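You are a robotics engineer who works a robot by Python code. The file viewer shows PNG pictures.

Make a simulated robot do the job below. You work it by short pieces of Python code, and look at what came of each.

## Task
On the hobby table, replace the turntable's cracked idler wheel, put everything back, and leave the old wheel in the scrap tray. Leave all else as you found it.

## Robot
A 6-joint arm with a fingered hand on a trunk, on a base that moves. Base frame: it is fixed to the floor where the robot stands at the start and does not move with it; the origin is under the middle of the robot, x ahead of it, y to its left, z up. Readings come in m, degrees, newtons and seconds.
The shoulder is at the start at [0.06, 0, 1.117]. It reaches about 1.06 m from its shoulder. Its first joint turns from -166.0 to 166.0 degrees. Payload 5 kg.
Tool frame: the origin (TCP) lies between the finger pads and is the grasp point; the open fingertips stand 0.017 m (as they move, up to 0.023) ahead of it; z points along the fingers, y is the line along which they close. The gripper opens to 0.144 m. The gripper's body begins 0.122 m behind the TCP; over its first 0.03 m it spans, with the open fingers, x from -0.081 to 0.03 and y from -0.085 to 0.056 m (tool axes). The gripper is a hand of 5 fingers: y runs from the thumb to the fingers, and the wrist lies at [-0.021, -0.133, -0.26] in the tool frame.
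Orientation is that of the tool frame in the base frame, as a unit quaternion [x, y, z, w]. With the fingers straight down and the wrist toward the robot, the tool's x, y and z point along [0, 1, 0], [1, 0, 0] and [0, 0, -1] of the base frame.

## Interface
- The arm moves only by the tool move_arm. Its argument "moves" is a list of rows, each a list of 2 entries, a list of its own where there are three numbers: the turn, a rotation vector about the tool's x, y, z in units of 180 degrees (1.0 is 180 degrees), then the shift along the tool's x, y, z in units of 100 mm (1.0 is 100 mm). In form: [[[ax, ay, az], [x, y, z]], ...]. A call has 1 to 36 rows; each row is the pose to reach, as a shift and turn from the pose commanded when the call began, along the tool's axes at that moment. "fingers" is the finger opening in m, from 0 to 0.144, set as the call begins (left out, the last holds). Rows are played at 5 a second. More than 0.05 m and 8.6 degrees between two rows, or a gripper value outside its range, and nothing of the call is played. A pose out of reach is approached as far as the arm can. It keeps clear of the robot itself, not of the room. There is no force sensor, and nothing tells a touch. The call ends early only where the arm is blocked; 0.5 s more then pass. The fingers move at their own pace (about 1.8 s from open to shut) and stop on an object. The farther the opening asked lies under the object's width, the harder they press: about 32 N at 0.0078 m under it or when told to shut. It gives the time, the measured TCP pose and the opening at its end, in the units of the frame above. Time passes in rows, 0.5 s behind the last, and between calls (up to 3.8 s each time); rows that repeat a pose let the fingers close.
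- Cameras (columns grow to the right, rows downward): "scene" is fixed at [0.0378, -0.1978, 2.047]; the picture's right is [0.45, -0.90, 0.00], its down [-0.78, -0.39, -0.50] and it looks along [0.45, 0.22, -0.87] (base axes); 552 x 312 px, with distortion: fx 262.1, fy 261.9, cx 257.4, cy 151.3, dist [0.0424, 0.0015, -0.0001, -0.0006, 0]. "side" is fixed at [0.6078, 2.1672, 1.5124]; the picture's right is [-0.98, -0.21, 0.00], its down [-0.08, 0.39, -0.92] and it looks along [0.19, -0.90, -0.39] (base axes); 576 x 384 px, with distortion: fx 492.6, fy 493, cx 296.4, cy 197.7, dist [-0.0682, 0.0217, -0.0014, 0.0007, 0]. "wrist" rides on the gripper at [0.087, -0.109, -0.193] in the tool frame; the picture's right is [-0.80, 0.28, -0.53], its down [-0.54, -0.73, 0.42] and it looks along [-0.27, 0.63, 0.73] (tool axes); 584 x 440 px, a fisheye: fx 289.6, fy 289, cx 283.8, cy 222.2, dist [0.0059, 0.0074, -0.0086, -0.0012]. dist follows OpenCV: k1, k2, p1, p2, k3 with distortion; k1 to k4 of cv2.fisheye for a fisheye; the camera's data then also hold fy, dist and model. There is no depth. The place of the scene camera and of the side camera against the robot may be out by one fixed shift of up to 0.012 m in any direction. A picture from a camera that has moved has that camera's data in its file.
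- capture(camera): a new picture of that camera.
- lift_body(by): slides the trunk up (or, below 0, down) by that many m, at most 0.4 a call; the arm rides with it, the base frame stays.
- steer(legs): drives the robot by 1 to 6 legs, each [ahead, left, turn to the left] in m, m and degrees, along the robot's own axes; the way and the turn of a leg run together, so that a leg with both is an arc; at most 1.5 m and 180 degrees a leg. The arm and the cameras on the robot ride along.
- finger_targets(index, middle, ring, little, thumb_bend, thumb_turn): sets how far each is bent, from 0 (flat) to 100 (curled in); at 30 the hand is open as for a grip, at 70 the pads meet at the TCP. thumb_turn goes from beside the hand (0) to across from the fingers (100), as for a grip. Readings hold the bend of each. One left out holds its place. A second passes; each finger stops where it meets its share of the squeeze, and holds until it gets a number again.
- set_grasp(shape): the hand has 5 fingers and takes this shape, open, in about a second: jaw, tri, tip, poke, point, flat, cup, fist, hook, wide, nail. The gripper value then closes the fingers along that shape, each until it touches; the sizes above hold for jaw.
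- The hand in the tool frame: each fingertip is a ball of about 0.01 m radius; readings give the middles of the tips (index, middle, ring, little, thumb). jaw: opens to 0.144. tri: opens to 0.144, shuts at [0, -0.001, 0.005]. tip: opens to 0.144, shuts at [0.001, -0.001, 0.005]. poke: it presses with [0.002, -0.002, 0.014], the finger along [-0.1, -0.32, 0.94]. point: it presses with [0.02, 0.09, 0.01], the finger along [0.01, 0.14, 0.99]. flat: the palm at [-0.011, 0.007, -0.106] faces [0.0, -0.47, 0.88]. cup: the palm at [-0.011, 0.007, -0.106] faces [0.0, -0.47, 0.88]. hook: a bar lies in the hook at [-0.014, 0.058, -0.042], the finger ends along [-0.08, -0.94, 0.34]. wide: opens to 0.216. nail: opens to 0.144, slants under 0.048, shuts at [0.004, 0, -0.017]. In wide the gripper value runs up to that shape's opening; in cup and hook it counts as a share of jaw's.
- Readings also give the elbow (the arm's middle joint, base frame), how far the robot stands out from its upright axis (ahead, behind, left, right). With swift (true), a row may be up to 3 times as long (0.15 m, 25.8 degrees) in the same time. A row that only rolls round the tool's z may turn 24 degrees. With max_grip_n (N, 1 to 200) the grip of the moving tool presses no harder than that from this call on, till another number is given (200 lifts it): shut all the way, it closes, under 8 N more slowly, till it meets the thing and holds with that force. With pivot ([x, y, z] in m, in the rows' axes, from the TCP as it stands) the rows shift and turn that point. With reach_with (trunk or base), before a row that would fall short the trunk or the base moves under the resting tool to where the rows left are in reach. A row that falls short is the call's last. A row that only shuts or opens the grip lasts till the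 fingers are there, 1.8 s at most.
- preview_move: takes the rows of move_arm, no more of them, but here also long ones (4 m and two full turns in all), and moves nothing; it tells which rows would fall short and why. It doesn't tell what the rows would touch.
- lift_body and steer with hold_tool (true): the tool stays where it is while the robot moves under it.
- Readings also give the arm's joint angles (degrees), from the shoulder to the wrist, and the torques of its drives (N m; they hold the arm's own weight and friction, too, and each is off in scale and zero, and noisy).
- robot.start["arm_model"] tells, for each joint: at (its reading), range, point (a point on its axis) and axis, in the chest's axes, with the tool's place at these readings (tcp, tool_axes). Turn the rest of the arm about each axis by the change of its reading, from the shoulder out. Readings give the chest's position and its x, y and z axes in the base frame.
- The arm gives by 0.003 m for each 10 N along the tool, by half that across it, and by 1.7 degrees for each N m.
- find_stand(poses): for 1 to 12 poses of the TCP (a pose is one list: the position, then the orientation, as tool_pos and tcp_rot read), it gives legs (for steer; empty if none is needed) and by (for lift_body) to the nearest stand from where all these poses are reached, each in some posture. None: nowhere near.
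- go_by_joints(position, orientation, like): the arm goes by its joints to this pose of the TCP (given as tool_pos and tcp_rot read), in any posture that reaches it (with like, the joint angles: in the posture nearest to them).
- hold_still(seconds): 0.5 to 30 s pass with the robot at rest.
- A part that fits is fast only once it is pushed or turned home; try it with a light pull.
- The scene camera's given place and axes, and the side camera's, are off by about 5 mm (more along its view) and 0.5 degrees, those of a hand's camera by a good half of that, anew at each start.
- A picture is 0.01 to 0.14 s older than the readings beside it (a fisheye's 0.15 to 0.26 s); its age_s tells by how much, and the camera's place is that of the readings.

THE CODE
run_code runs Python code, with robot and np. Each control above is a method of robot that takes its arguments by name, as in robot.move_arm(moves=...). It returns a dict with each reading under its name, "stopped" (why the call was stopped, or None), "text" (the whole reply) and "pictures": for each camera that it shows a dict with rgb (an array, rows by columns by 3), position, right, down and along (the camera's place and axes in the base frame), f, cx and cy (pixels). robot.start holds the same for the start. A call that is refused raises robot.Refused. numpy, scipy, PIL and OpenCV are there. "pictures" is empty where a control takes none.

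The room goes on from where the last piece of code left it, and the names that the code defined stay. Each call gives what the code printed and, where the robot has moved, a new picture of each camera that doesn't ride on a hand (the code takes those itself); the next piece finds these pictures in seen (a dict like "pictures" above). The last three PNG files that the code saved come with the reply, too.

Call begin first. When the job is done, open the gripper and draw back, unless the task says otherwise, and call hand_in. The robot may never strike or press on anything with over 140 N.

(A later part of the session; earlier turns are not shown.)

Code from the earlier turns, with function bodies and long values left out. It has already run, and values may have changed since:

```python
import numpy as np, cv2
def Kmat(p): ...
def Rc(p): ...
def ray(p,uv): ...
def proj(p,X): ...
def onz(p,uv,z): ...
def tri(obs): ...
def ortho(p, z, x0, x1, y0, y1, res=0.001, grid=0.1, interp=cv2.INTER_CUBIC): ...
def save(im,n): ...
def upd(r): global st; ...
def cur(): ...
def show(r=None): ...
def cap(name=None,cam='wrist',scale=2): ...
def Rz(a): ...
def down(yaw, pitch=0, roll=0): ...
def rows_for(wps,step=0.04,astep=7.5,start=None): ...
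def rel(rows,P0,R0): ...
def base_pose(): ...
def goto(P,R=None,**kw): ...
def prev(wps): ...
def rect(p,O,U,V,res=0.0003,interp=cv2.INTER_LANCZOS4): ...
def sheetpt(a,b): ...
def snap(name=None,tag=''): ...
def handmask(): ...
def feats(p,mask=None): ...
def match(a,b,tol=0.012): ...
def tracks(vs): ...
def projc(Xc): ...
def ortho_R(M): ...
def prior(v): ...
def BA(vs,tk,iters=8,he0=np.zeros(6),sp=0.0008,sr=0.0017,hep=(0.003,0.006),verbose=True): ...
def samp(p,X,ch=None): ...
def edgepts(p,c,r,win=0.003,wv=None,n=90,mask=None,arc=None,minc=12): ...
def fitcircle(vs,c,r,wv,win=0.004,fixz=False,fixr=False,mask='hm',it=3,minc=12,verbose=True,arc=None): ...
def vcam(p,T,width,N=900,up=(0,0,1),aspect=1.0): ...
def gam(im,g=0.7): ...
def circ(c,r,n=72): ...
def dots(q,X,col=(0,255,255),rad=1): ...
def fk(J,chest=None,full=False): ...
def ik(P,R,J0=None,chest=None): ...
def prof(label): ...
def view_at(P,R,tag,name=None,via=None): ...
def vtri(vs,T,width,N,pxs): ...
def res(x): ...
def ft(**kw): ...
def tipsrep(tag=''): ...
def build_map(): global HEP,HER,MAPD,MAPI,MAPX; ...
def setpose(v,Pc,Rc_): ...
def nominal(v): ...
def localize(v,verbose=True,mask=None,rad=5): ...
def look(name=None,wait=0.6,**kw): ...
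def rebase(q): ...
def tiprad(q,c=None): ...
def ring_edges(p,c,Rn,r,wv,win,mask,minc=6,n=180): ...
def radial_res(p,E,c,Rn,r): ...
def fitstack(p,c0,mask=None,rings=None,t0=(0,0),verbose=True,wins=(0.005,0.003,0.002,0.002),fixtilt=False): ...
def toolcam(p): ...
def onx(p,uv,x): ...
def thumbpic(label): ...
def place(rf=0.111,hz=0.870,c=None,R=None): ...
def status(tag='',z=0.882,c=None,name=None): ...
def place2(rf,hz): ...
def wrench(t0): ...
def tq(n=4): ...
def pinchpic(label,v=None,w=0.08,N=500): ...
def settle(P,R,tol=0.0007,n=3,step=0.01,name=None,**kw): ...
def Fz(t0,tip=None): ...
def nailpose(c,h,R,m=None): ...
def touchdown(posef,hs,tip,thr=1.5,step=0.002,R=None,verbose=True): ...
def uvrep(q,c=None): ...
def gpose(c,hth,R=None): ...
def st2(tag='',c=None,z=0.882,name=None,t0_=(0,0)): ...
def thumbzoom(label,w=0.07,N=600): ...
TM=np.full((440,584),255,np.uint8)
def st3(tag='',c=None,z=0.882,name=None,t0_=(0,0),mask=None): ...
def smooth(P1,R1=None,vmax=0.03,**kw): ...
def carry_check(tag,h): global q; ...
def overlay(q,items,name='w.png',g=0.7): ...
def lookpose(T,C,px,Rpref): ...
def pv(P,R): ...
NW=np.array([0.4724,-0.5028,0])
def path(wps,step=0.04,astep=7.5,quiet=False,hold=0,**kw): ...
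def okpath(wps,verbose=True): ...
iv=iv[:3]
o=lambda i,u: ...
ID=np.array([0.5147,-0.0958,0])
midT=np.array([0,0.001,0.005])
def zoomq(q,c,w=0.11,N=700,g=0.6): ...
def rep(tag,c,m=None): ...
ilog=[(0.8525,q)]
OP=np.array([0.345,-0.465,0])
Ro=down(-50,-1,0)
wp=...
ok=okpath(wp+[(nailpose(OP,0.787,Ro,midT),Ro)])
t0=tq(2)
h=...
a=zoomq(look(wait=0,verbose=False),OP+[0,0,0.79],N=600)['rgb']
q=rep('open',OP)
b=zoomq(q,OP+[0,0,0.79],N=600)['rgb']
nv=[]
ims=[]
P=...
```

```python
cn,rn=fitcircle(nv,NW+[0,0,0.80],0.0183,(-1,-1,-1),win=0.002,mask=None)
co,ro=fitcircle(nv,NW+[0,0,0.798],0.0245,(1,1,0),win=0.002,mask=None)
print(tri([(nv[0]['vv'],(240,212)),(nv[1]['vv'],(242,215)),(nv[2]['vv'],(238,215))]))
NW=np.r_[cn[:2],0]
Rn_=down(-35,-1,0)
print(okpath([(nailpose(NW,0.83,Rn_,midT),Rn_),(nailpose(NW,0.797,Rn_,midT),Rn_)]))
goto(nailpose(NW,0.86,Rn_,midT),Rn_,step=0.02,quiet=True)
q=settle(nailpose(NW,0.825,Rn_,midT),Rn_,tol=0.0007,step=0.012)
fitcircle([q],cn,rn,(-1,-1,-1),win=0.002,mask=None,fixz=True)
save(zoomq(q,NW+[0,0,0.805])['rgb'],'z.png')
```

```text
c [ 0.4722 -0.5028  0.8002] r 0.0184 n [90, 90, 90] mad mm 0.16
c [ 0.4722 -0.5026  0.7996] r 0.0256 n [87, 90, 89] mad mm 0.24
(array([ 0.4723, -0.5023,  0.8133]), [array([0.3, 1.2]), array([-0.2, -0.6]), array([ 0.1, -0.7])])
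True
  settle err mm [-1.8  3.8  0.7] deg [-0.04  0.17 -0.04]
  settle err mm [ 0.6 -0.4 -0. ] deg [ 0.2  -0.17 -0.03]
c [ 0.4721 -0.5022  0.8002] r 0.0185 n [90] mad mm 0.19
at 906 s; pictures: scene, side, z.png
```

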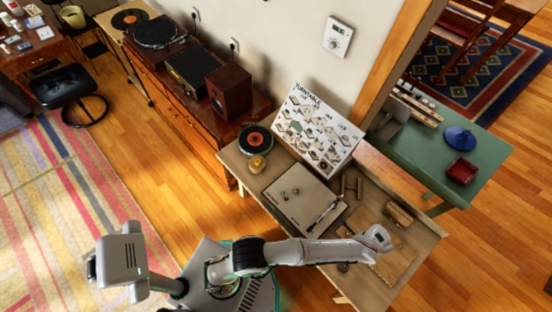

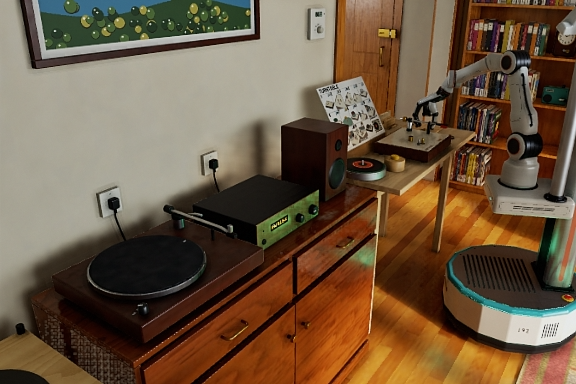

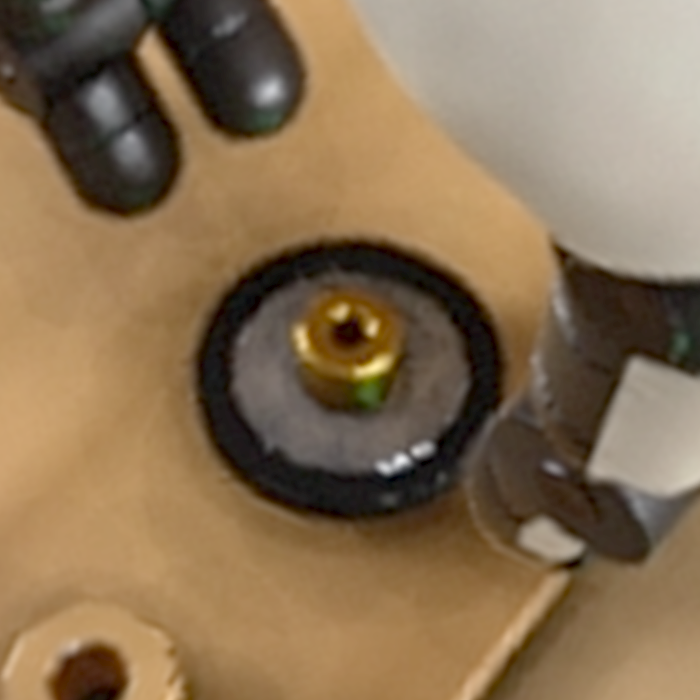

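```python
goto(nailpose(NW,0.810,Rn_,midT),Rn_,step=0.005,quiet=True); goto(nailpose(NW,0.806,Rn_,midT),Rn_,step=0.002,quiet=True); t0=tq(2)
for h in (0.802,0.800,0.799,0.798):
    goto(nailpose(NW,h,Rn_,midT),Rn_,step=0.002,quiet=True); q=rep('h%.4f'%h,NW)
    if Fz(t0,midT)[2]>1.3: break
hN=h
save(zoomq(q,NW+[0,0,0.80])['rgb'],'z.png')
```

```text
h0.8020 F [ 0.4  0.1 -0.2] dev [ 0.5 -1.4  0.2] w 0.0616 [[40.3, -14.8, 800.8], [26.0, -34.5, 800.2], [-35.5, 24.3, 803.2]]
h0.8000 F [2.5 0.6 1.4] dev [ 0.9 -1.4  1.1] w 0.0621 [[40.7, -14.8, 799.9], [27.0, -34.3, 800.5], [-35.1, 24.2, 802.0]]
at 912 s; pictures: scene, side, z.png
```

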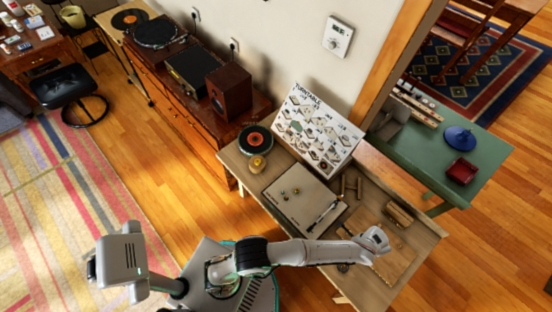

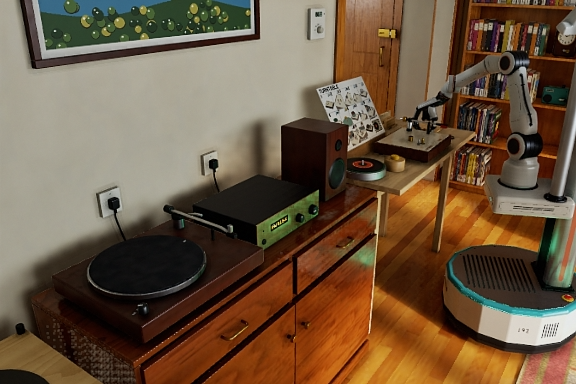

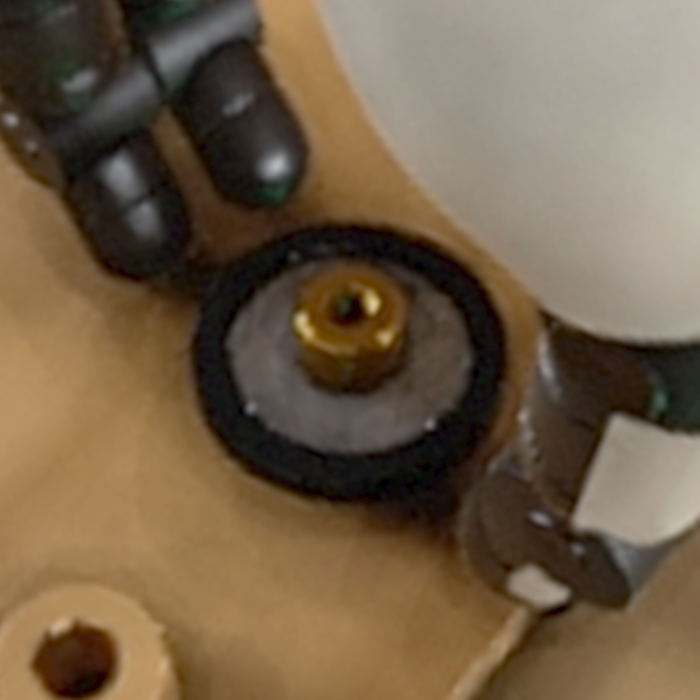

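```python
Rn_=down(-35,0.5,0); NW2=NW+[-0.0005,0.001,0]
goto(nailpose(NW2,0.7995,Rn_,midT),Rn_,step=0.001,astep=0.7,quiet=True); q=rep('lvl',NW)
goto(nailpose(NW2,0.7995,Rn_,midT),Rn_,hold=6,quiet=True,fingers=0.03,max_grip_n=4); q=rep('4N',NW); ims=[zoomq(q,NW+[0,0,0.80],N=480)['rgb']]
goto(nailpose(NW2,0.7995,Rn_,midT),Rn_,hold=2,quiet=True,max_grip_n=8); q=rep('8N',NW); ims.append(zoomq(q,NW+[0,0,0.80],N=480)['rgb'])
goto(nailpose(NW2,0.804,Rn_,midT),Rn_,step=0.001,quiet=True); q=rep('up',NW); ims.append(zoomq(q,NW+[0,0,0.80],N=480)['rgb'])
save(np.hstack(ims),'z.png')
```

```text
lvl F [0.5 1.2 2.3] dev [ 0.8 -1.5  0.6] w 0.0609 [[40.1, -13.9, 800.0], [26.3, -32.8, 799.4], [-35.3, 25.5, 798.8]]
4N F [-2.3 -0.6  2.3] dev [ 0.8 -0.7  0.5] w 0.0464 [[33.2, -7.0, 801.3], [17.4, -27.6, 800.6], [-30.5, 22.5, 800.2]]
8N F [-1.5 -0.3  1. ] dev [ 1.2 -0.6  0. ] w 0.0453 [[31.1, -6.5, 800.1], [16.9, -25.4, 800.2], [-28.1, 20.2, 800.7]]
up F [-0.7 -0.2  0.4] dev [ 0.6 -1.4 -0.7] w 0.0446 [[30.5, -7.2, 803.9], [16.2, -26.2, 804.1], [-28.3, 19.7, 804.3]]
at 921 s; pictures: scene, side, z.png
```

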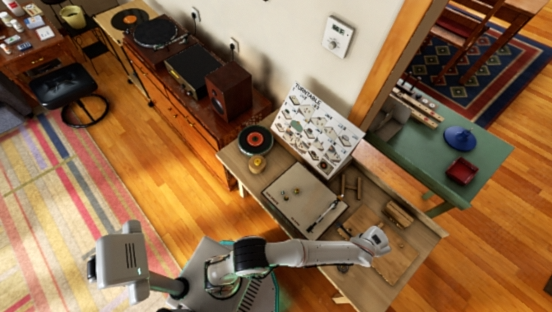

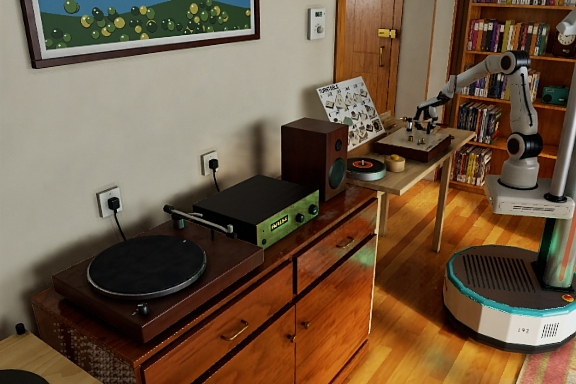

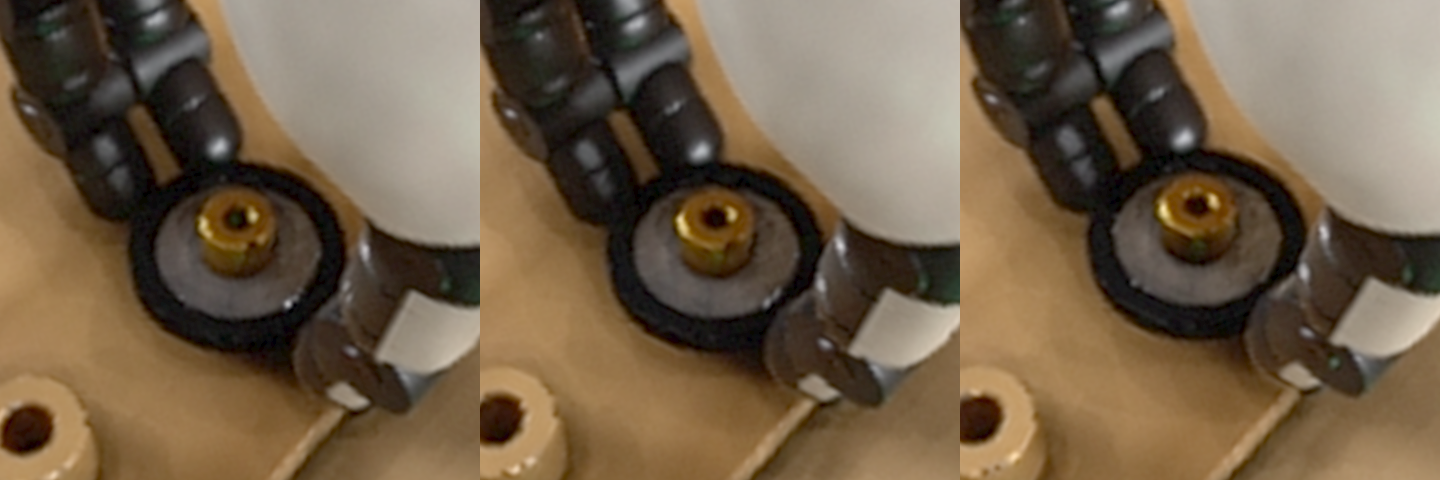

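```python
def wheel_in_tool(q,c0=(0.0,0.001,0.005),verbose=True):
    Pt,Rt=q['T']; c=Pt+Rt.apply(c0)
    cz,rz=fitcircle([q],c,0.0184,(-1,-1,-1),win=0.003,mask=None,fixz=True,verbose=False,minc=8)
    cr,rr=fitcircle([q],cz,0.0184,(-1,-1,-1),win=0.002,mask=None,fixr=True,verbose=False,minc=8)
    a=Rt.inv().apply(cz-Pt); b=Rt.inv().apply(cr-Pt)
    if verbose: print('   wheel (z fixed) in tool mm',(a*1000).round(2),'r %.2f'%(rz*1000),'| (r fixed)',(b*1000).round(2),'| world',cz.round(4))
    return a,cz
wheel_in_tool(q)
ims=[zoomq(q,q['T'][0]+q['T'][1].apply([0,0,0.003]),0.09,480)['rgb']]
for h in (0.814,0.835):
    goto(nailpose(NW2,h,Rn_,midT),Rn_,step=0.002,quiet=True); q=rep('h%.3f'%h,NW); wheel_in_tool(q)
    ims.append(zoomq(q,q['T'][0]+q['T'][1].apply([0,0,0.003]),0.09,480)['rgb'])
save(np.hstack(ims),'z.png')
print('old:'); 
for h,v in ilog: wheel_in_tool(v,(0,0.001,0.003))
```

```text
wheel (z fixed) in tool mm [1.44 0.31 5.  ] r 18.37 | (r fixed) [1.32 0.47 5.34] | world [ 0.4726 -0.5016  0.8033]
h0.814 F [-1.3 -0.6  0.6] dev [-0.1 -1.6  0.1] w 0.0446 [[29.8, -7.4, 814.6], [15.5, -26.4, 814.8], [-29.0, 19.5, 815.1]]
   wheel (z fixed) in tool mm [1.55 0.28 5.  ] r 18.27 | (r fixed) [1.01 1.   6.3 ] | world [ 0.4719 -0.5017  0.8141]
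h0.835 F [-1.2 -0.9  0.5] dev [0.4 0.4 0.1] w 0.044 [[30.3, -5.4, 835.7], [16.1, -24.3, 835.9], [-28.5, 21.5, 836.2]]
   wheel (z fixed) in tool mm [1.51 0.18 5.  ] r 18.26 | (r fixed) [0.88 1.01 6.53] | world [ 0.4723 -0.4996  0.8351]
old:
   wheel (z fixed) in tool mm [-1.05  0.    3.01] r 18.13 | (r fixed) [-2.35  1.62  5.96] | world [ 0.5139 -0.0958  0.8548]
   wheel (z fixed) in tool mm [-1.15 -0.18  3.01] r 18.07 | (r fixed) [-2.64  1.67  6.35] | world [ 0.514  -0.0958  0.8561]
   wheel (z fixed) in tool mm [-1.16 -0.17  3.01] r 18.09 | (r fixed) [-2.62  1.64  6.29] | world [ 0.5141 -0.0959  0.8597]
   wheel (z fixed) in tool mm [-1.08  0.01  3.01] r 17.97 | (r fixed) [-3.12  2.54  7.59] | world [ 0.514  -0.0958  0.8655]
   wheel (z fixed) in tool mm [-1.29 -0.26  3.01] r 18.04 | (r fixed) [-2.96  1.83  6.8 ] | world [ 0.5143 -0.0961  0.874 ]
   wheel (z fixed) in tool mm [-1.21 -0.39  3.02] r 18.02 | (r fixed) [-2.99  1.82  7.02] | world [ 0.5146 -0.0959  0.8825]
at 927 s; pictures: scene, side, z.png
```

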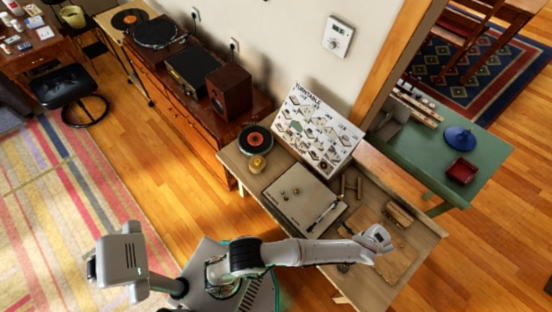

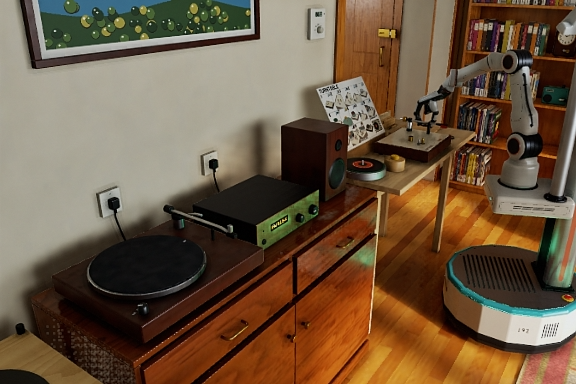

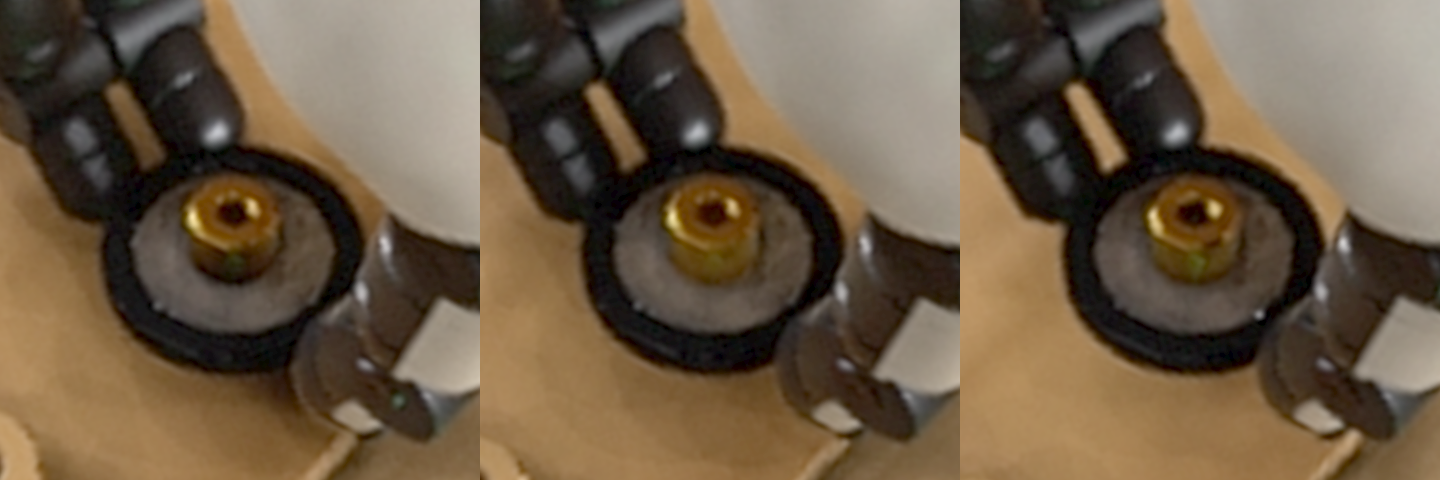

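```python
midW=np.array([0.0015,0.0002,0.005]); Ri2=down(0,0.5,0); IDt=np.array([0.5143,-0.0958,0])
wp=[(nailpose(NW,0.97,Rn_,midW),Rn_),(np.array([0.51,-0.32,0.975]),down(-25,0.5,0)),(np.array([0.535,-0.15,0.975]),down(-5,0.5,0)),(nailpose(IDt,0.93,Ri2,midW),Ri2),(nailpose(IDt,0.895,Ri2,midW),Ri2)]
ok=okpath(wp); print(ok)
if ok:
    path(wp,step=0.02,astep=4,hold=1)
    q=settle(nailpose(IDt,0.882,Ri2,midW),Ri2,tol=0.0005,step=0.005,n=4); a,cz=wheel_in_tool(q)
    save(zoomq(q,ID+[0,0,0.87],0.11,700)['rgb'],'z.png')
```

```text
True
t 933 pos [ 0.5157 -0.0994  0.9002] err mm [ 1.6 -2.1  0.2] deg [0.32 0.01 0.  ] w 0.0424 J [19.5, -19.2, 0.0, 126.1, 7.7, 44.3, -42.6]
  settle err mm [ 1.5 -2.6 -0.3] deg [ 0.01 -0.18 -0.02]
  settle err mm [ 0.5  0.1 -0.5] deg [-0.   -0.21 -0.01]
   wheel (z fixed) in tool mm [1.4  0.14 4.99] r 18.49 | (r fixed) [ 1.81 -0.38  4.04] | world [ 0.5147 -0.0958  0.8815]
at 936 s; pictures: scene, side, z.png
```

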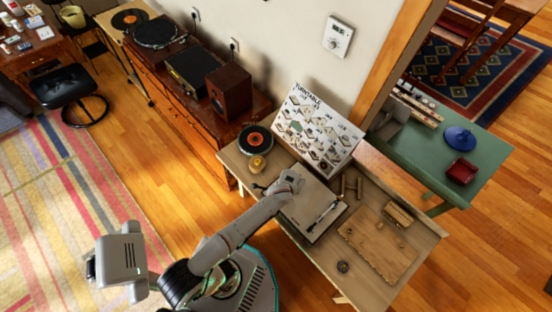

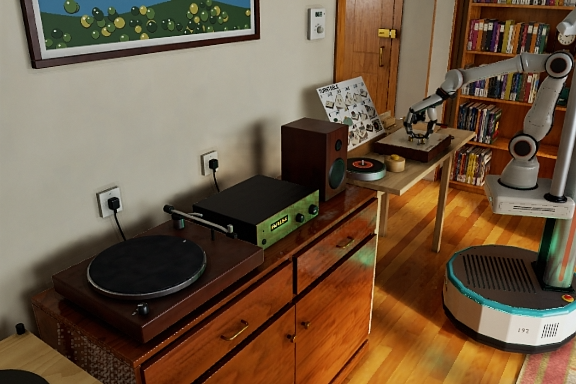

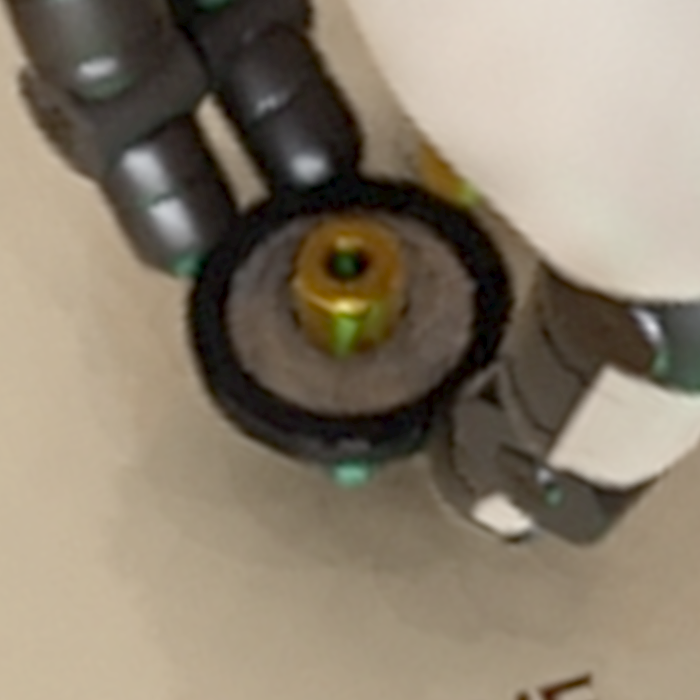

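```python
goto(nailpose(IDt,0.877,Ri2,midW),Ri2,step=0.002,quiet=True); t0=tq(2); ims=[]
for h in (0.873,0.870,0.867,0.864,0.861,0.858,0.856,0.8545):
    goto(nailpose(IDt,h,Ri2,midW),Ri2,step=0.001,quiet=True); q=rep('h%.4f'%h,ID); a,cz=wheel_in_tool(q)
    ims.append(zoomq(q,ID+[0,0,0.86],0.09,360)['rgb'])
    if Fz(t0,midT)[2]>2 or np.linalg.norm(a-midW)>0.0015: break
hI=h
while len(ims)<8: ims.append(ims[-1]*0)
save(np.vstack([np.hstack(ims[:4]),np.hstack(ims[4:])]),'z.png')
```

```text
h0.8730 F [ 0.7 -0.3 -0.6] dev [ 0.6  0.3 -0.3] w 0.0413 [[29.5, 11.3, 872.2], [29.1, -13.6, 871.3], [-33.4, -1.4, 873.5]]
   wheel (z fixed) in tool mm [ 1.2  -0.09  4.99] r 18.20 | (r fixed) [0.31 1.06 7.08] | world [ 0.5147 -0.0958  0.8727]
h0.8700 F [ 0.8 -0.4 -0.4] dev [ 0.4 -0.1  0.5] w 0.0413 [[29.2, 10.9, 870.0], [28.8, -14.0, 869.1], [-33.6, -1.9, 871.3]]
   wheel (z fixed) in tool mm [ 1.56 -0.08  4.99] r 18.30 | (r fixed) [1.04 0.61 6.28] | world [ 0.5144 -0.0959  0.8705]
h0.8670 F [ 2.9 -0.8 -0.1] dev [ 0.2 -0.1  0.4] w 0.0412 [[29.0, 10.9, 867.0], [28.6, -14.0, 866.1], [-33.8, -1.9, 868.2]]
   wheel (z fixed) in tool mm [1.5  0.05 4.99] r 18.35 | (r fixed) [1.21 0.43 5.71] | world [ 0.5144 -0.0959  0.8674]
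h0.8640 F [ 1.  -0.  -0.6] dev [ 0.6 -0.1 -0.2] w 0.0432 [[30.4, 9.7, 863.8], [29.5, -13.6, 864.1], [-33.3, -1.9, 864.6]]
   wheel (z fixed) in tool mm [ 1.54 -0.24  4.98] r 18.32 | (r fixed) [1.18 0.24 5.87] | world [ 0.5145 -0.0958  0.8639]
h0.8610 F [ 3.8 -2.4  0.5] dev [ 0.2 -0.6  0.7] w 0.0428 [[29.9, 9.2, 861.7], [29.0, -14.1, 862.0], [-33.8, -2.4, 862.5]]
   wheel (z fixed) in tool mm [1.76 0.5  4.99] r 18.42 | (r fixed) [1.86 0.38 4.81] | world [ 0.5148 -0.0961  0.8617]
h0.8580 F [ 4.4 -2.   0.6] dev [ 0.2 -0.4  0.7] w 0.0431 [[29.9, 9.4, 858.7], [29.0, -13.9, 859.0], [-33.8, -2.2, 859.5]]
   wheel (z fixed) in tool mm [1.66 0.52 4.99] r 18.35 | (r fixed) [1.47 0.78 5.44] | world [ 0.5148 -0.096   0.8587]
h0.8560 F [ 5.  -1.8  0.5] dev [ 0.1 -0.2  0.2] w 0.0431 [[29.8, 9.6, 856.2], [28.9, -13.7, 856.5], [-33.9, -2.0, 857.0]]
   wheel (z fixed) in tool mm [1.56 0.65 5.  ] r 18.36 | (r fixed) [1.37 0.91 5.49] | world [ 0.5149 -0.096   0.8562]
h0.8545 F [ 2.2 -0.6 -0.9] dev [ 0.4 -0.2  0.2] w 0.0431 [[30.1, 9.6, 854.7], [29.2, -13.7, 854.9], [-33.6, -2.0, 855.5]]
   wheel (z fixed) in tool mm [1.64 0.33 4.99] r 18.45 | (r fixed) [1.88 0.05 4.47] | world [ 0.5149 -0.0959  0.8547]
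at 953 s; pictures: scene, side, z.png
```

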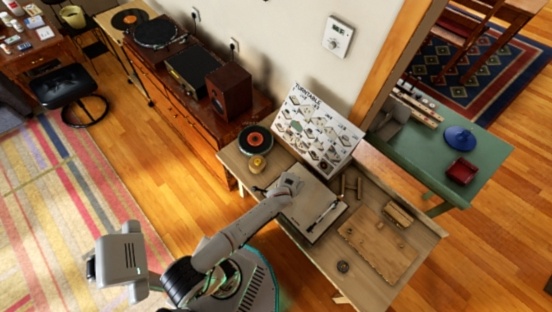

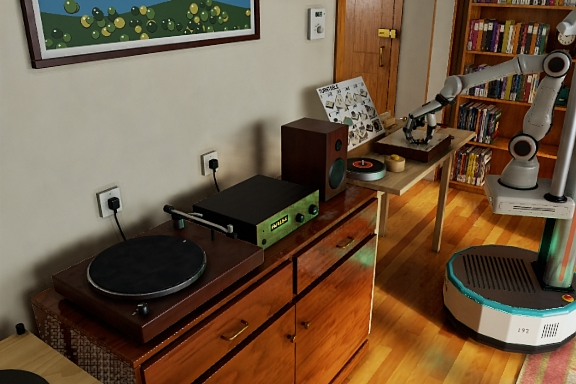

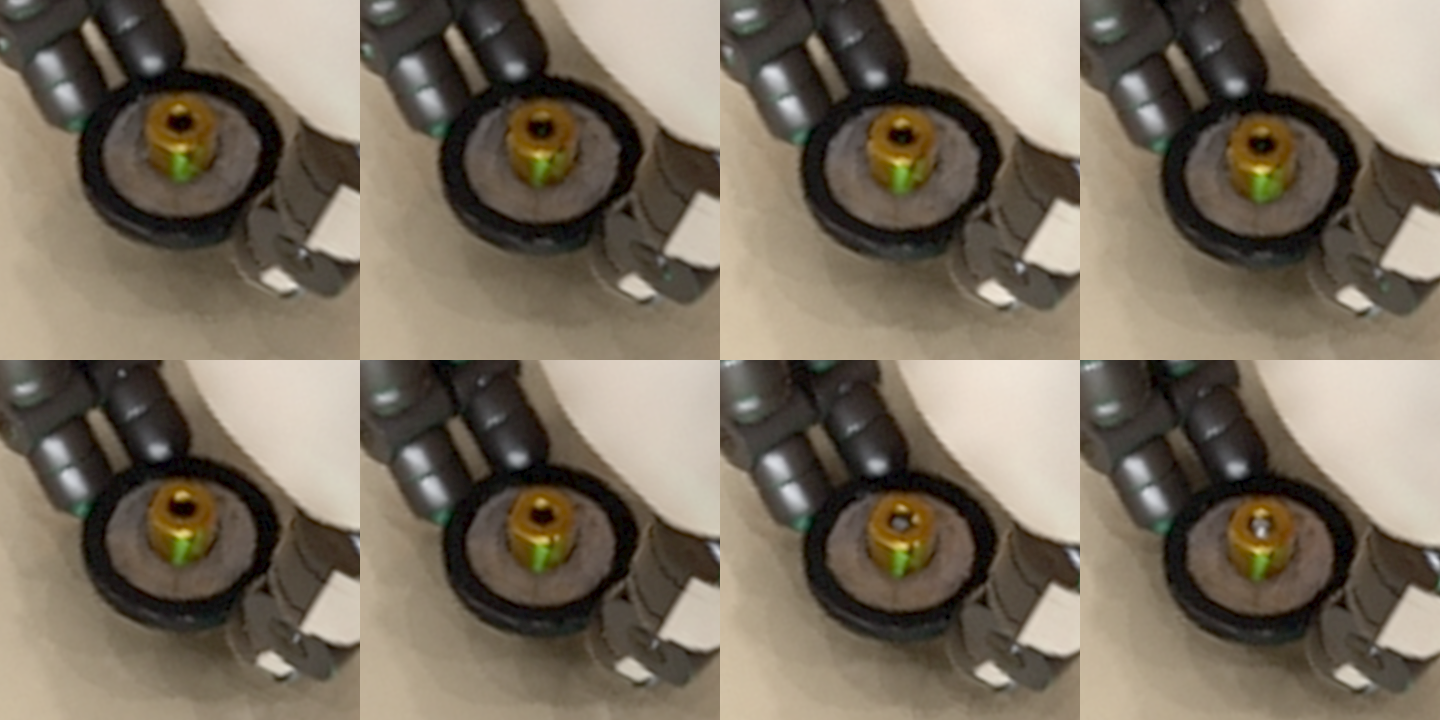

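```python
ims=[]
for h in (0.8535,0.8525):
    goto(nailpose(IDt,h,Ri2,midW),Ri2,step=0.001,quiet=True); q=rep('h%.4f'%h,ID); a,cz=wheel_in_tool(q)
    if Fz(t0,midT)[2]>3: break
ims.append(zoomq(q,ID+[0,0,0.857],0.09,480)['rgb'])
goto(nailpose(IDt,h+0.001,Ri2,midW),Ri2,hold=2,quiet=True,max_grip_n=2)
goto(nailpose(IDt,h+0.001,Ri2,midW),Ri2,hold=3,quiet=True,fingers=0.062,max_grip_n=8); q=rep('open',ID)
ims.append(zoomq(q,ID+[0,0,0.857],0.09,480)['rgb'])
goto(nailpose(IDt,0.905,Ri2,midW),Ri2,step=0.008,quiet=True)
cv_=[]
for yaw,off,z in [(-25,[-0.04,0.045,0],0.905),(35,[-0.05,0.03,0],0.905),(70,[-0.05,0.03,0],0.905)]:
    R=down(yaw,0,0); P=np.array([ID[0],ID[1],z])+R.apply(off)
    if not okpath([(P,R)]): continue
    path([(P,R)],step=0.02,astep=7,hold=1,quiet=True); v=look(verbose=False); cv_.append(v)
    v['vv']=zoomq(v,ID+[0,0,0.857],0.09,480,0.6); ims.append(v['vv']['rgb'])
ims.append(zoomq(iv[4],ID+[0,0,0.857],0.09,480,0.6)['rgb'])
fitcircle(cv_,ID+[0,0,0.8546],0.0184,(-1,-1,-1),win=0.002,mask=None)
save(np.vstack([np.hstack(ims[:3]),np.hstack(ims[3:6])]),'z.png')
```

```text
h0.8535 F [ 1.8 -0.6 -0.8] dev [ 0.6 -0.2  0.2] w 0.0429 [[31.1, 10.2, 852.5], [29.4, -13.8, 853.9], [-33.4, -2.0, 854.5]]
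   wheel (z fixed) in tool mm [1.67 0.42 4.99] r 18.45 | (r fixed) [1.85 0.19 4.6 ] | world [ 0.5152 -0.0959  0.8537]
h0.8525 F [ 2.4 -0.5  0.9] dev [ 0.8 -0.3  0.6] w 0.0429 [[31.3, 10.2, 851.9], [29.7, -13.8, 853.4], [-33.2, -2.1, 853.9]]
   wheel (z fixed) in tool mm [1.58 0.61 5.  ] r 18.40 | (r fixed) [1.55 0.66 5.12] | world [ 0.5156 -0.096   0.8531]
open F [ 1.5 -0.4 -0.3] dev [ 0.1 -0.8 -0.4] w 0.0618 [[40.2, 9.9, 852.5], [40.7, -14.7, 852.9], [-42.8, -1.6, 853.2]]
c [ 0.5142 -0.0958  0.8548] r 0.0183 n [90, 90, 90] mad mm 0.14
at 969 s; pictures: scene, side, z.png
```

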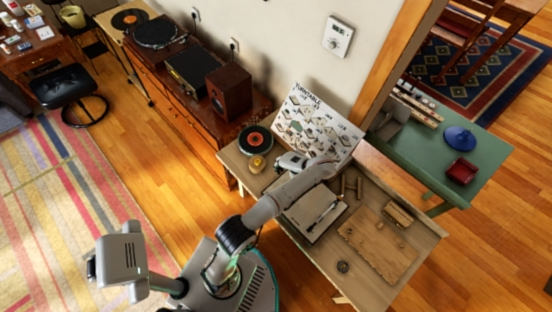

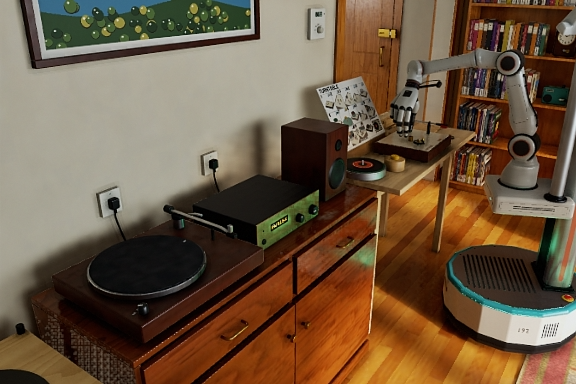

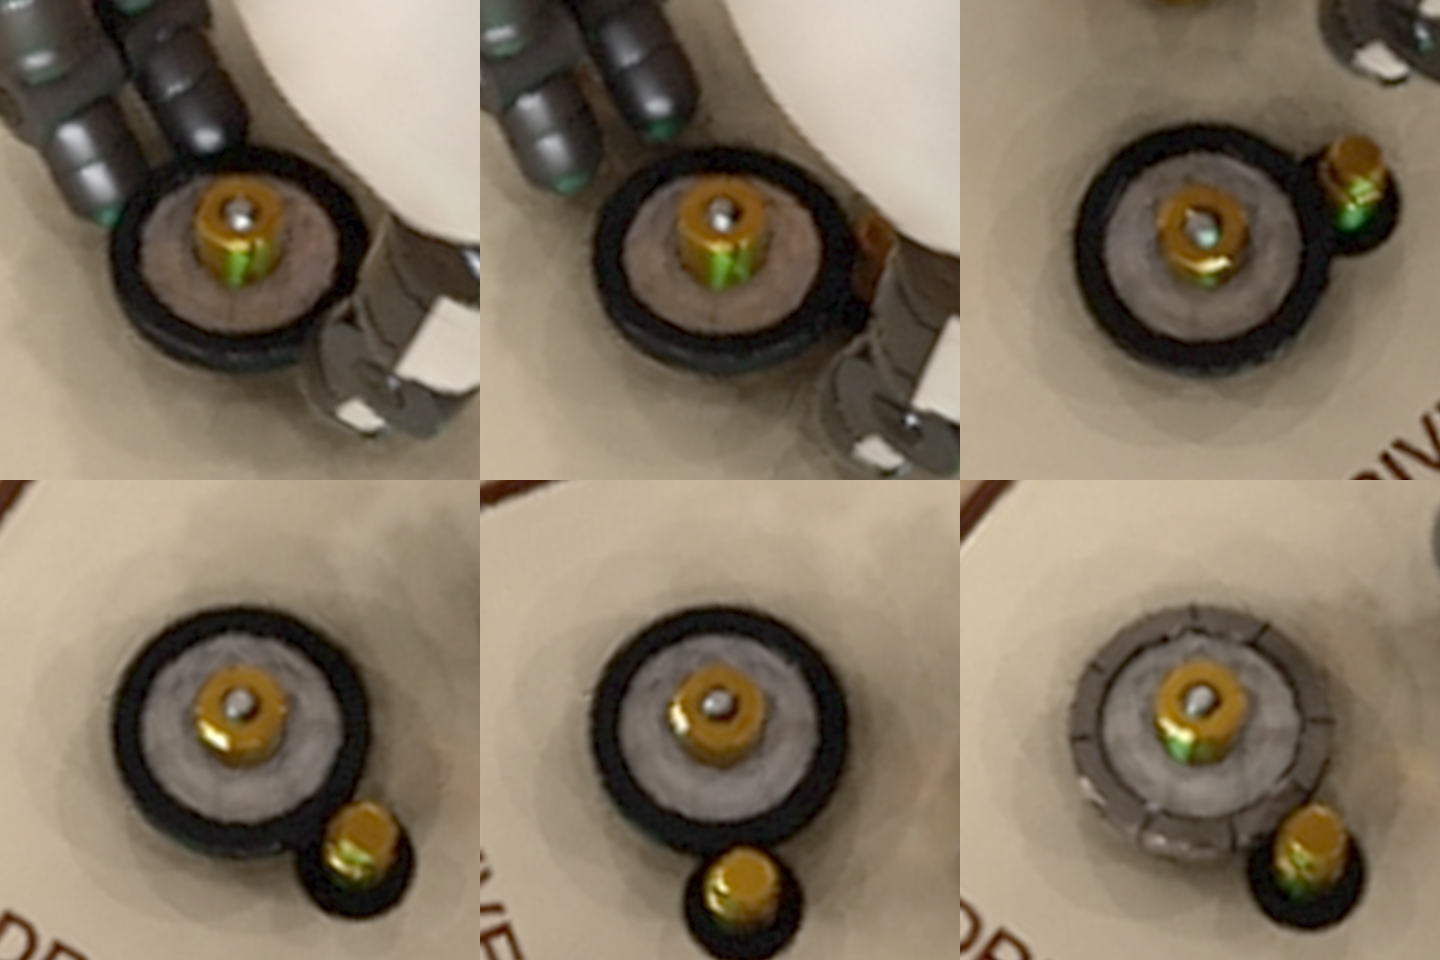

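```python
mid=np.array([0.0007,-0.0008,0.0047]); Rs=down(0,2,0); SP=np.array([0.7485,0.1715,0])
goto(np.array([0.58,-0.05,0.95]),down(20,0,0),step=0.03,quiet=True)
upd(robot.set_grasp(shape='tip'))
goto(np.array([0.68,0.05,0.93]),Rs,step=0.03,quiet=True,fingers=0.014,max_grip_n=6)
sv=[]; ims=[]
for yaw,off,z in [(0,[-0.05,0.0,0],0.87),(40,[-0.035,0.0,0],0.87),(-20,[-0.035,0.02,0],0.87),(0,[-0.02,0.01,0],0.865)]:
    R=down(yaw,2,0); P=np.array([SP[0],SP[1],z])+R.apply(off)
    if not okpath([(P,R)]): continue
    path([(P,R)],step=0.02,astep=7,hold=1,quiet=True); v=look(); sv.append(v)
    v['stack']=fitstack(v,np.array([0.7483,0.1718,0.8171]),mask=TM,t0=(0,0),wins=(0.003,0.002,0.002))
    v['vv']=zoomq(v,SP+[0,0,0.824],0.05,600,0.6); ims.append(v['vv']['rgb'])
save(np.vstack([np.hstack(ims[:2]),np.hstack(ims[2:4])]),'z.png')
```

```text
loc n 70 inl 44 med 0.52 shift mm [-0.3 -0.6  0.1] tcp [0.7485 0.1224 0.8712] vs cmd mm [0.  0.9 1.2] deg [0.15 0.2  0.15]
stack c [0.7483 0.1717 0.8172] off axis mm [197.  325.7] tilt deg [0.24 0.01] n [180, 148] mad 0.11 in tool [ 0.0492 -0.0018  0.0542]
loc n 95 inl 58 med 0.55 shift mm [-0.1 -0.3  0.1] tcp [0.7719 0.1451 0.8704] vs cmd mm [0.9 0.4 0.4] deg [ 0.23 -0.11 -0.28]
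stack c [0.7486 0.1723 0.817 ] off axis mm [197.3 326.3] tilt deg [ 0.17 -0.14] n [155, 143] mad 0.10 in tool [ 0.0357 -0.0026  0.0534]
loc n 60 inl 40 med 0.51 shift mm [-0.6 -0.2 -0.8] tcp [0.7568 0.1312 0.8716] vs cmd mm [ 1.5 -0.6  0.9] deg [ 0.04 -0.12 -0.14]
stack c [0.7482 0.1717 0.8173] off axis mm [196.9 325.7] tilt deg [ 0.36 -0.04] n [166, 149] mad 0.11 in tool [ 0.035  -0.024   0.0535]
loc n 57 inl 36 med 0.63 shift mm [-0.5 -0.2  0.1] tcp [0.7593 0.1519 0.8663] vs cmd mm [0.9 0.4 1. ] deg [ 0.18  0.1  -0.1 ]
stack c [0.7485 0.172  0.8175] off axis mm [197.2 326. ] tilt deg [0.31 0.03] n [142, 140] mad 0.11 in tool [ 0.02   -0.0125  0.0485]
at 983 s; pictures: scene, side, z.png
```

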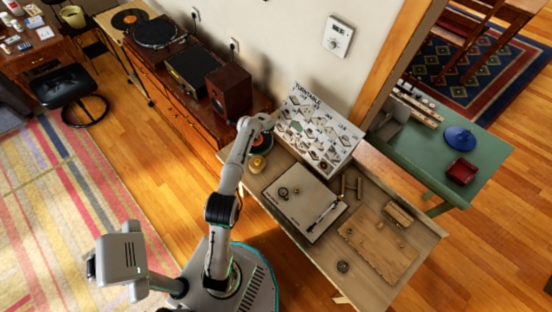

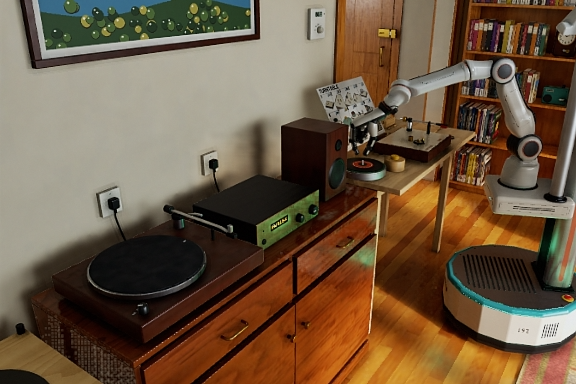

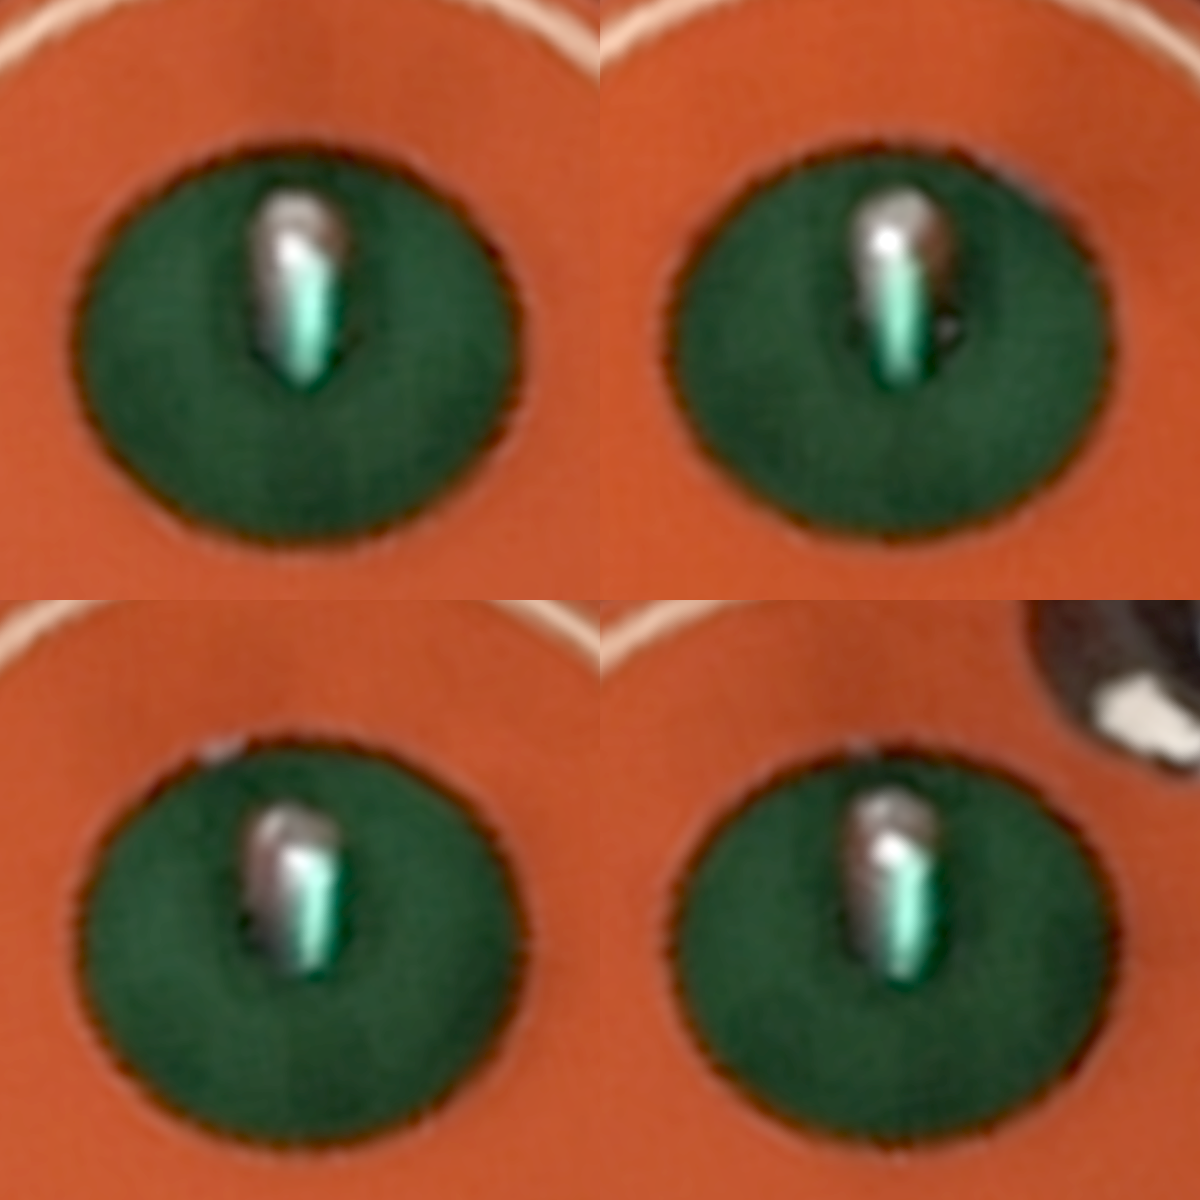

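```python
print('dome centre',tri([(sv[0]['vv'],(298,236)),(sv[1]['vv'],(302,234)),(sv[2]['vv'],(292,247)),(sv[3]['vv'],(292,234))]))
for v,u in zip(sv,[(303,343),(305,343),(297,335),(297,341)]): print(onz(v['vv'],np.array(u,float),0.8154)-v['stack'][:3])
for v in sv: v['mask']=TM
cm,rm=fitcircle(sv,np.array([0.7485,0.1718,0.8154]),0.0957,(1,0,1),win=0.003,fixz=True)
cr_,rr_=fitcircle(sv,np.array([0.7485,0.1718,0.8172]),0.0441,(-1,0,0),win=0.003,fixz=True)
```

```text
dome centre (array([0.7494, 0.1716, 0.8338]), [array([-2. ,  0.5]), array([ 0.1, -0. ]), array([-0.5, -2.6]), array([1.6, 1.8])])
[ 0.0003 -0.0005 -0.0018]
[ 0.0004 -0.0011 -0.0016]
[ 0.0008 -0.0004 -0.0019]
[ 0.0006 -0.0006 -0.0021]
c [0.7498 0.1711 0.8154] r 0.0955 n [72, 68, 70, 69] mad mm 0.22
c [0.7484 0.1719 0.8172] r 0.0441 n [90, 77, 84, 71] mad mm 0.17
at 983 s; pictures: none, as the robot has not moved
```

```python
SP=np.array([0.7493,0.1715,0]); RC=np.array([0.7484,0.1719,0.8172]); SOFF=np.array([0.0009,-0.0004,0])
def pinch_err(q,z):
    x=fitstack(q,np.r_[RC[:2],RC[2]],mask=TM,t0=(0.004,0),wins=(0.003,0.002,0.002),verbose=False)
    sp=x[:3]+SOFF; m=q['T'][0]+q['T'][1].apply(mid)
    print('  rec',x[:3].round(4),np.degrees(x[3:]).round(2),'mid-spindle mm',((m-sp)*1000).round(2)); return m-sp
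tgt=SP.copy()
goto(nailpose(tgt,0.856,Rs),Rs,step=0.01,quiet=True)
for h in (0.845,0.838,0.836):
    goto(nailpose(tgt,h,Rs),Rs,step=0.003,hold=1,quiet=True); q=look(verbose=False); e=pinch_err(q,h); tgt[:2]-=e[:2]*0.9
goto(nailpose(tgt,0.834,Rs),Rs,step=0.002,hold=1,quiet=True); t0=tq(2); q=look(wait=0,verbose=False); e=pinch_err(q,h)
for h in (0.832,0.8305,0.8295,0.8285,0.8275):
    goto(nailpose(tgt,h,Rs),Rs,step=0.002,quiet=True); q=st3('h%.4f'%h,c=SP,z=0.8172); e=pinch_err(q,h)
    if Fz(t0,mid)[2]>0.9: break
hS=h
save(pinchpic('open',q,0.07,700),'z.png')
```

```text
rec [0.7482 0.1721 0.8174] [0.4  0.03] mid-spindle mm [ 1.    0.06 27.98]
  rec [0.7482 0.1721 0.8174] [ 0.39 -0.04] mid-spindle mm [-0.43 -0.4  21.57]
  rec [0.748  0.1719 0.8172] [ 0.25 -0.02] mid-spindle mm [ 0.17  0.04 19.32]
  rec [0.7478 0.1721 0.8176] [0.32 0.11] mid-spindle mm [ 0.54  0.36 17.21]
h0.8320 F(left,fwd,z) [ 0.   0.2 -0.1] dev [ 0.5 -0.4  1. ] w 0.0137
   tips (left,fwd,z) [[0.3, 18.0, 0.8324], [-1.5, -17.5, 0.8328]] [[0.0011, 0.0173, 0.0059], [-0.0007, -0.0181, 0.0044]]
stack c [0.7477 0.1723 0.8175] off axis mm [196.4 326.4] tilt deg [0.29 0.06] n [109, 128] mad 0.11 in tool [ 0.0016 -0.0028  0.0202]
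  rec [0.7477 0.1723 0.8175] [0.29 0.06] mid-spindle mm [ 0.56 -0.57 15.54]
h0.8305 F(left,fwd,z) [-0.1  0.5 -0.1] dev [ 0.1 -0.5  1.2] w 0.0137
   tips (left,fwd,z) [[0.2, 17.6, 0.8311], [-1.6, -17.9, 0.8314]] [[0.0011, 0.0173, 0.0059], [-0.0007, -0.0181, 0.0044]]
stack c [0.7476 0.1723 0.8173] off axis mm [196.3 326.3] tilt deg [ 0.37 -0.01] n [109, 128] mad 0.13 in tool [ 0.0017 -0.0024  0.0191]
  rec [0.7476 0.1723 0.8173] [ 0.37 -0.01] mid-spindle mm [ 0.24 -0.65 14.42]
h0.8295 F(left,fwd,z) [0.3 2.1 1.8] dev [0.5 0.6 0.9] w 0.0127
   tips (left,fwd,z) [[1.3, 17.9, 0.8298], [-0.5, -17.5, 0.8302]] [[0.0011, 0.0173, 0.0059], [-0.0007, -0.0181, 0.0044]]
stack c [0.7475 0.1723 0.8173] off axis mm [196.2 326.3] tilt deg [ 0.27 -0.17] n [108, 128] mad 0.13 in tool [ 0.0006 -0.0028  0.0178]
  rec [0.7475 0.1723 0.8173] [ 0.27 -0.17] mid-spindle mm [ 0.69  0.5  13.16]
open 0.0127 [[0.0011, 0.0173, 0.0059], [-0.012, -0.0049, -0.0667], [-0.0007, -0.0181, 0.0044]]
at 996 s; pictures: scene, side, z.png
```

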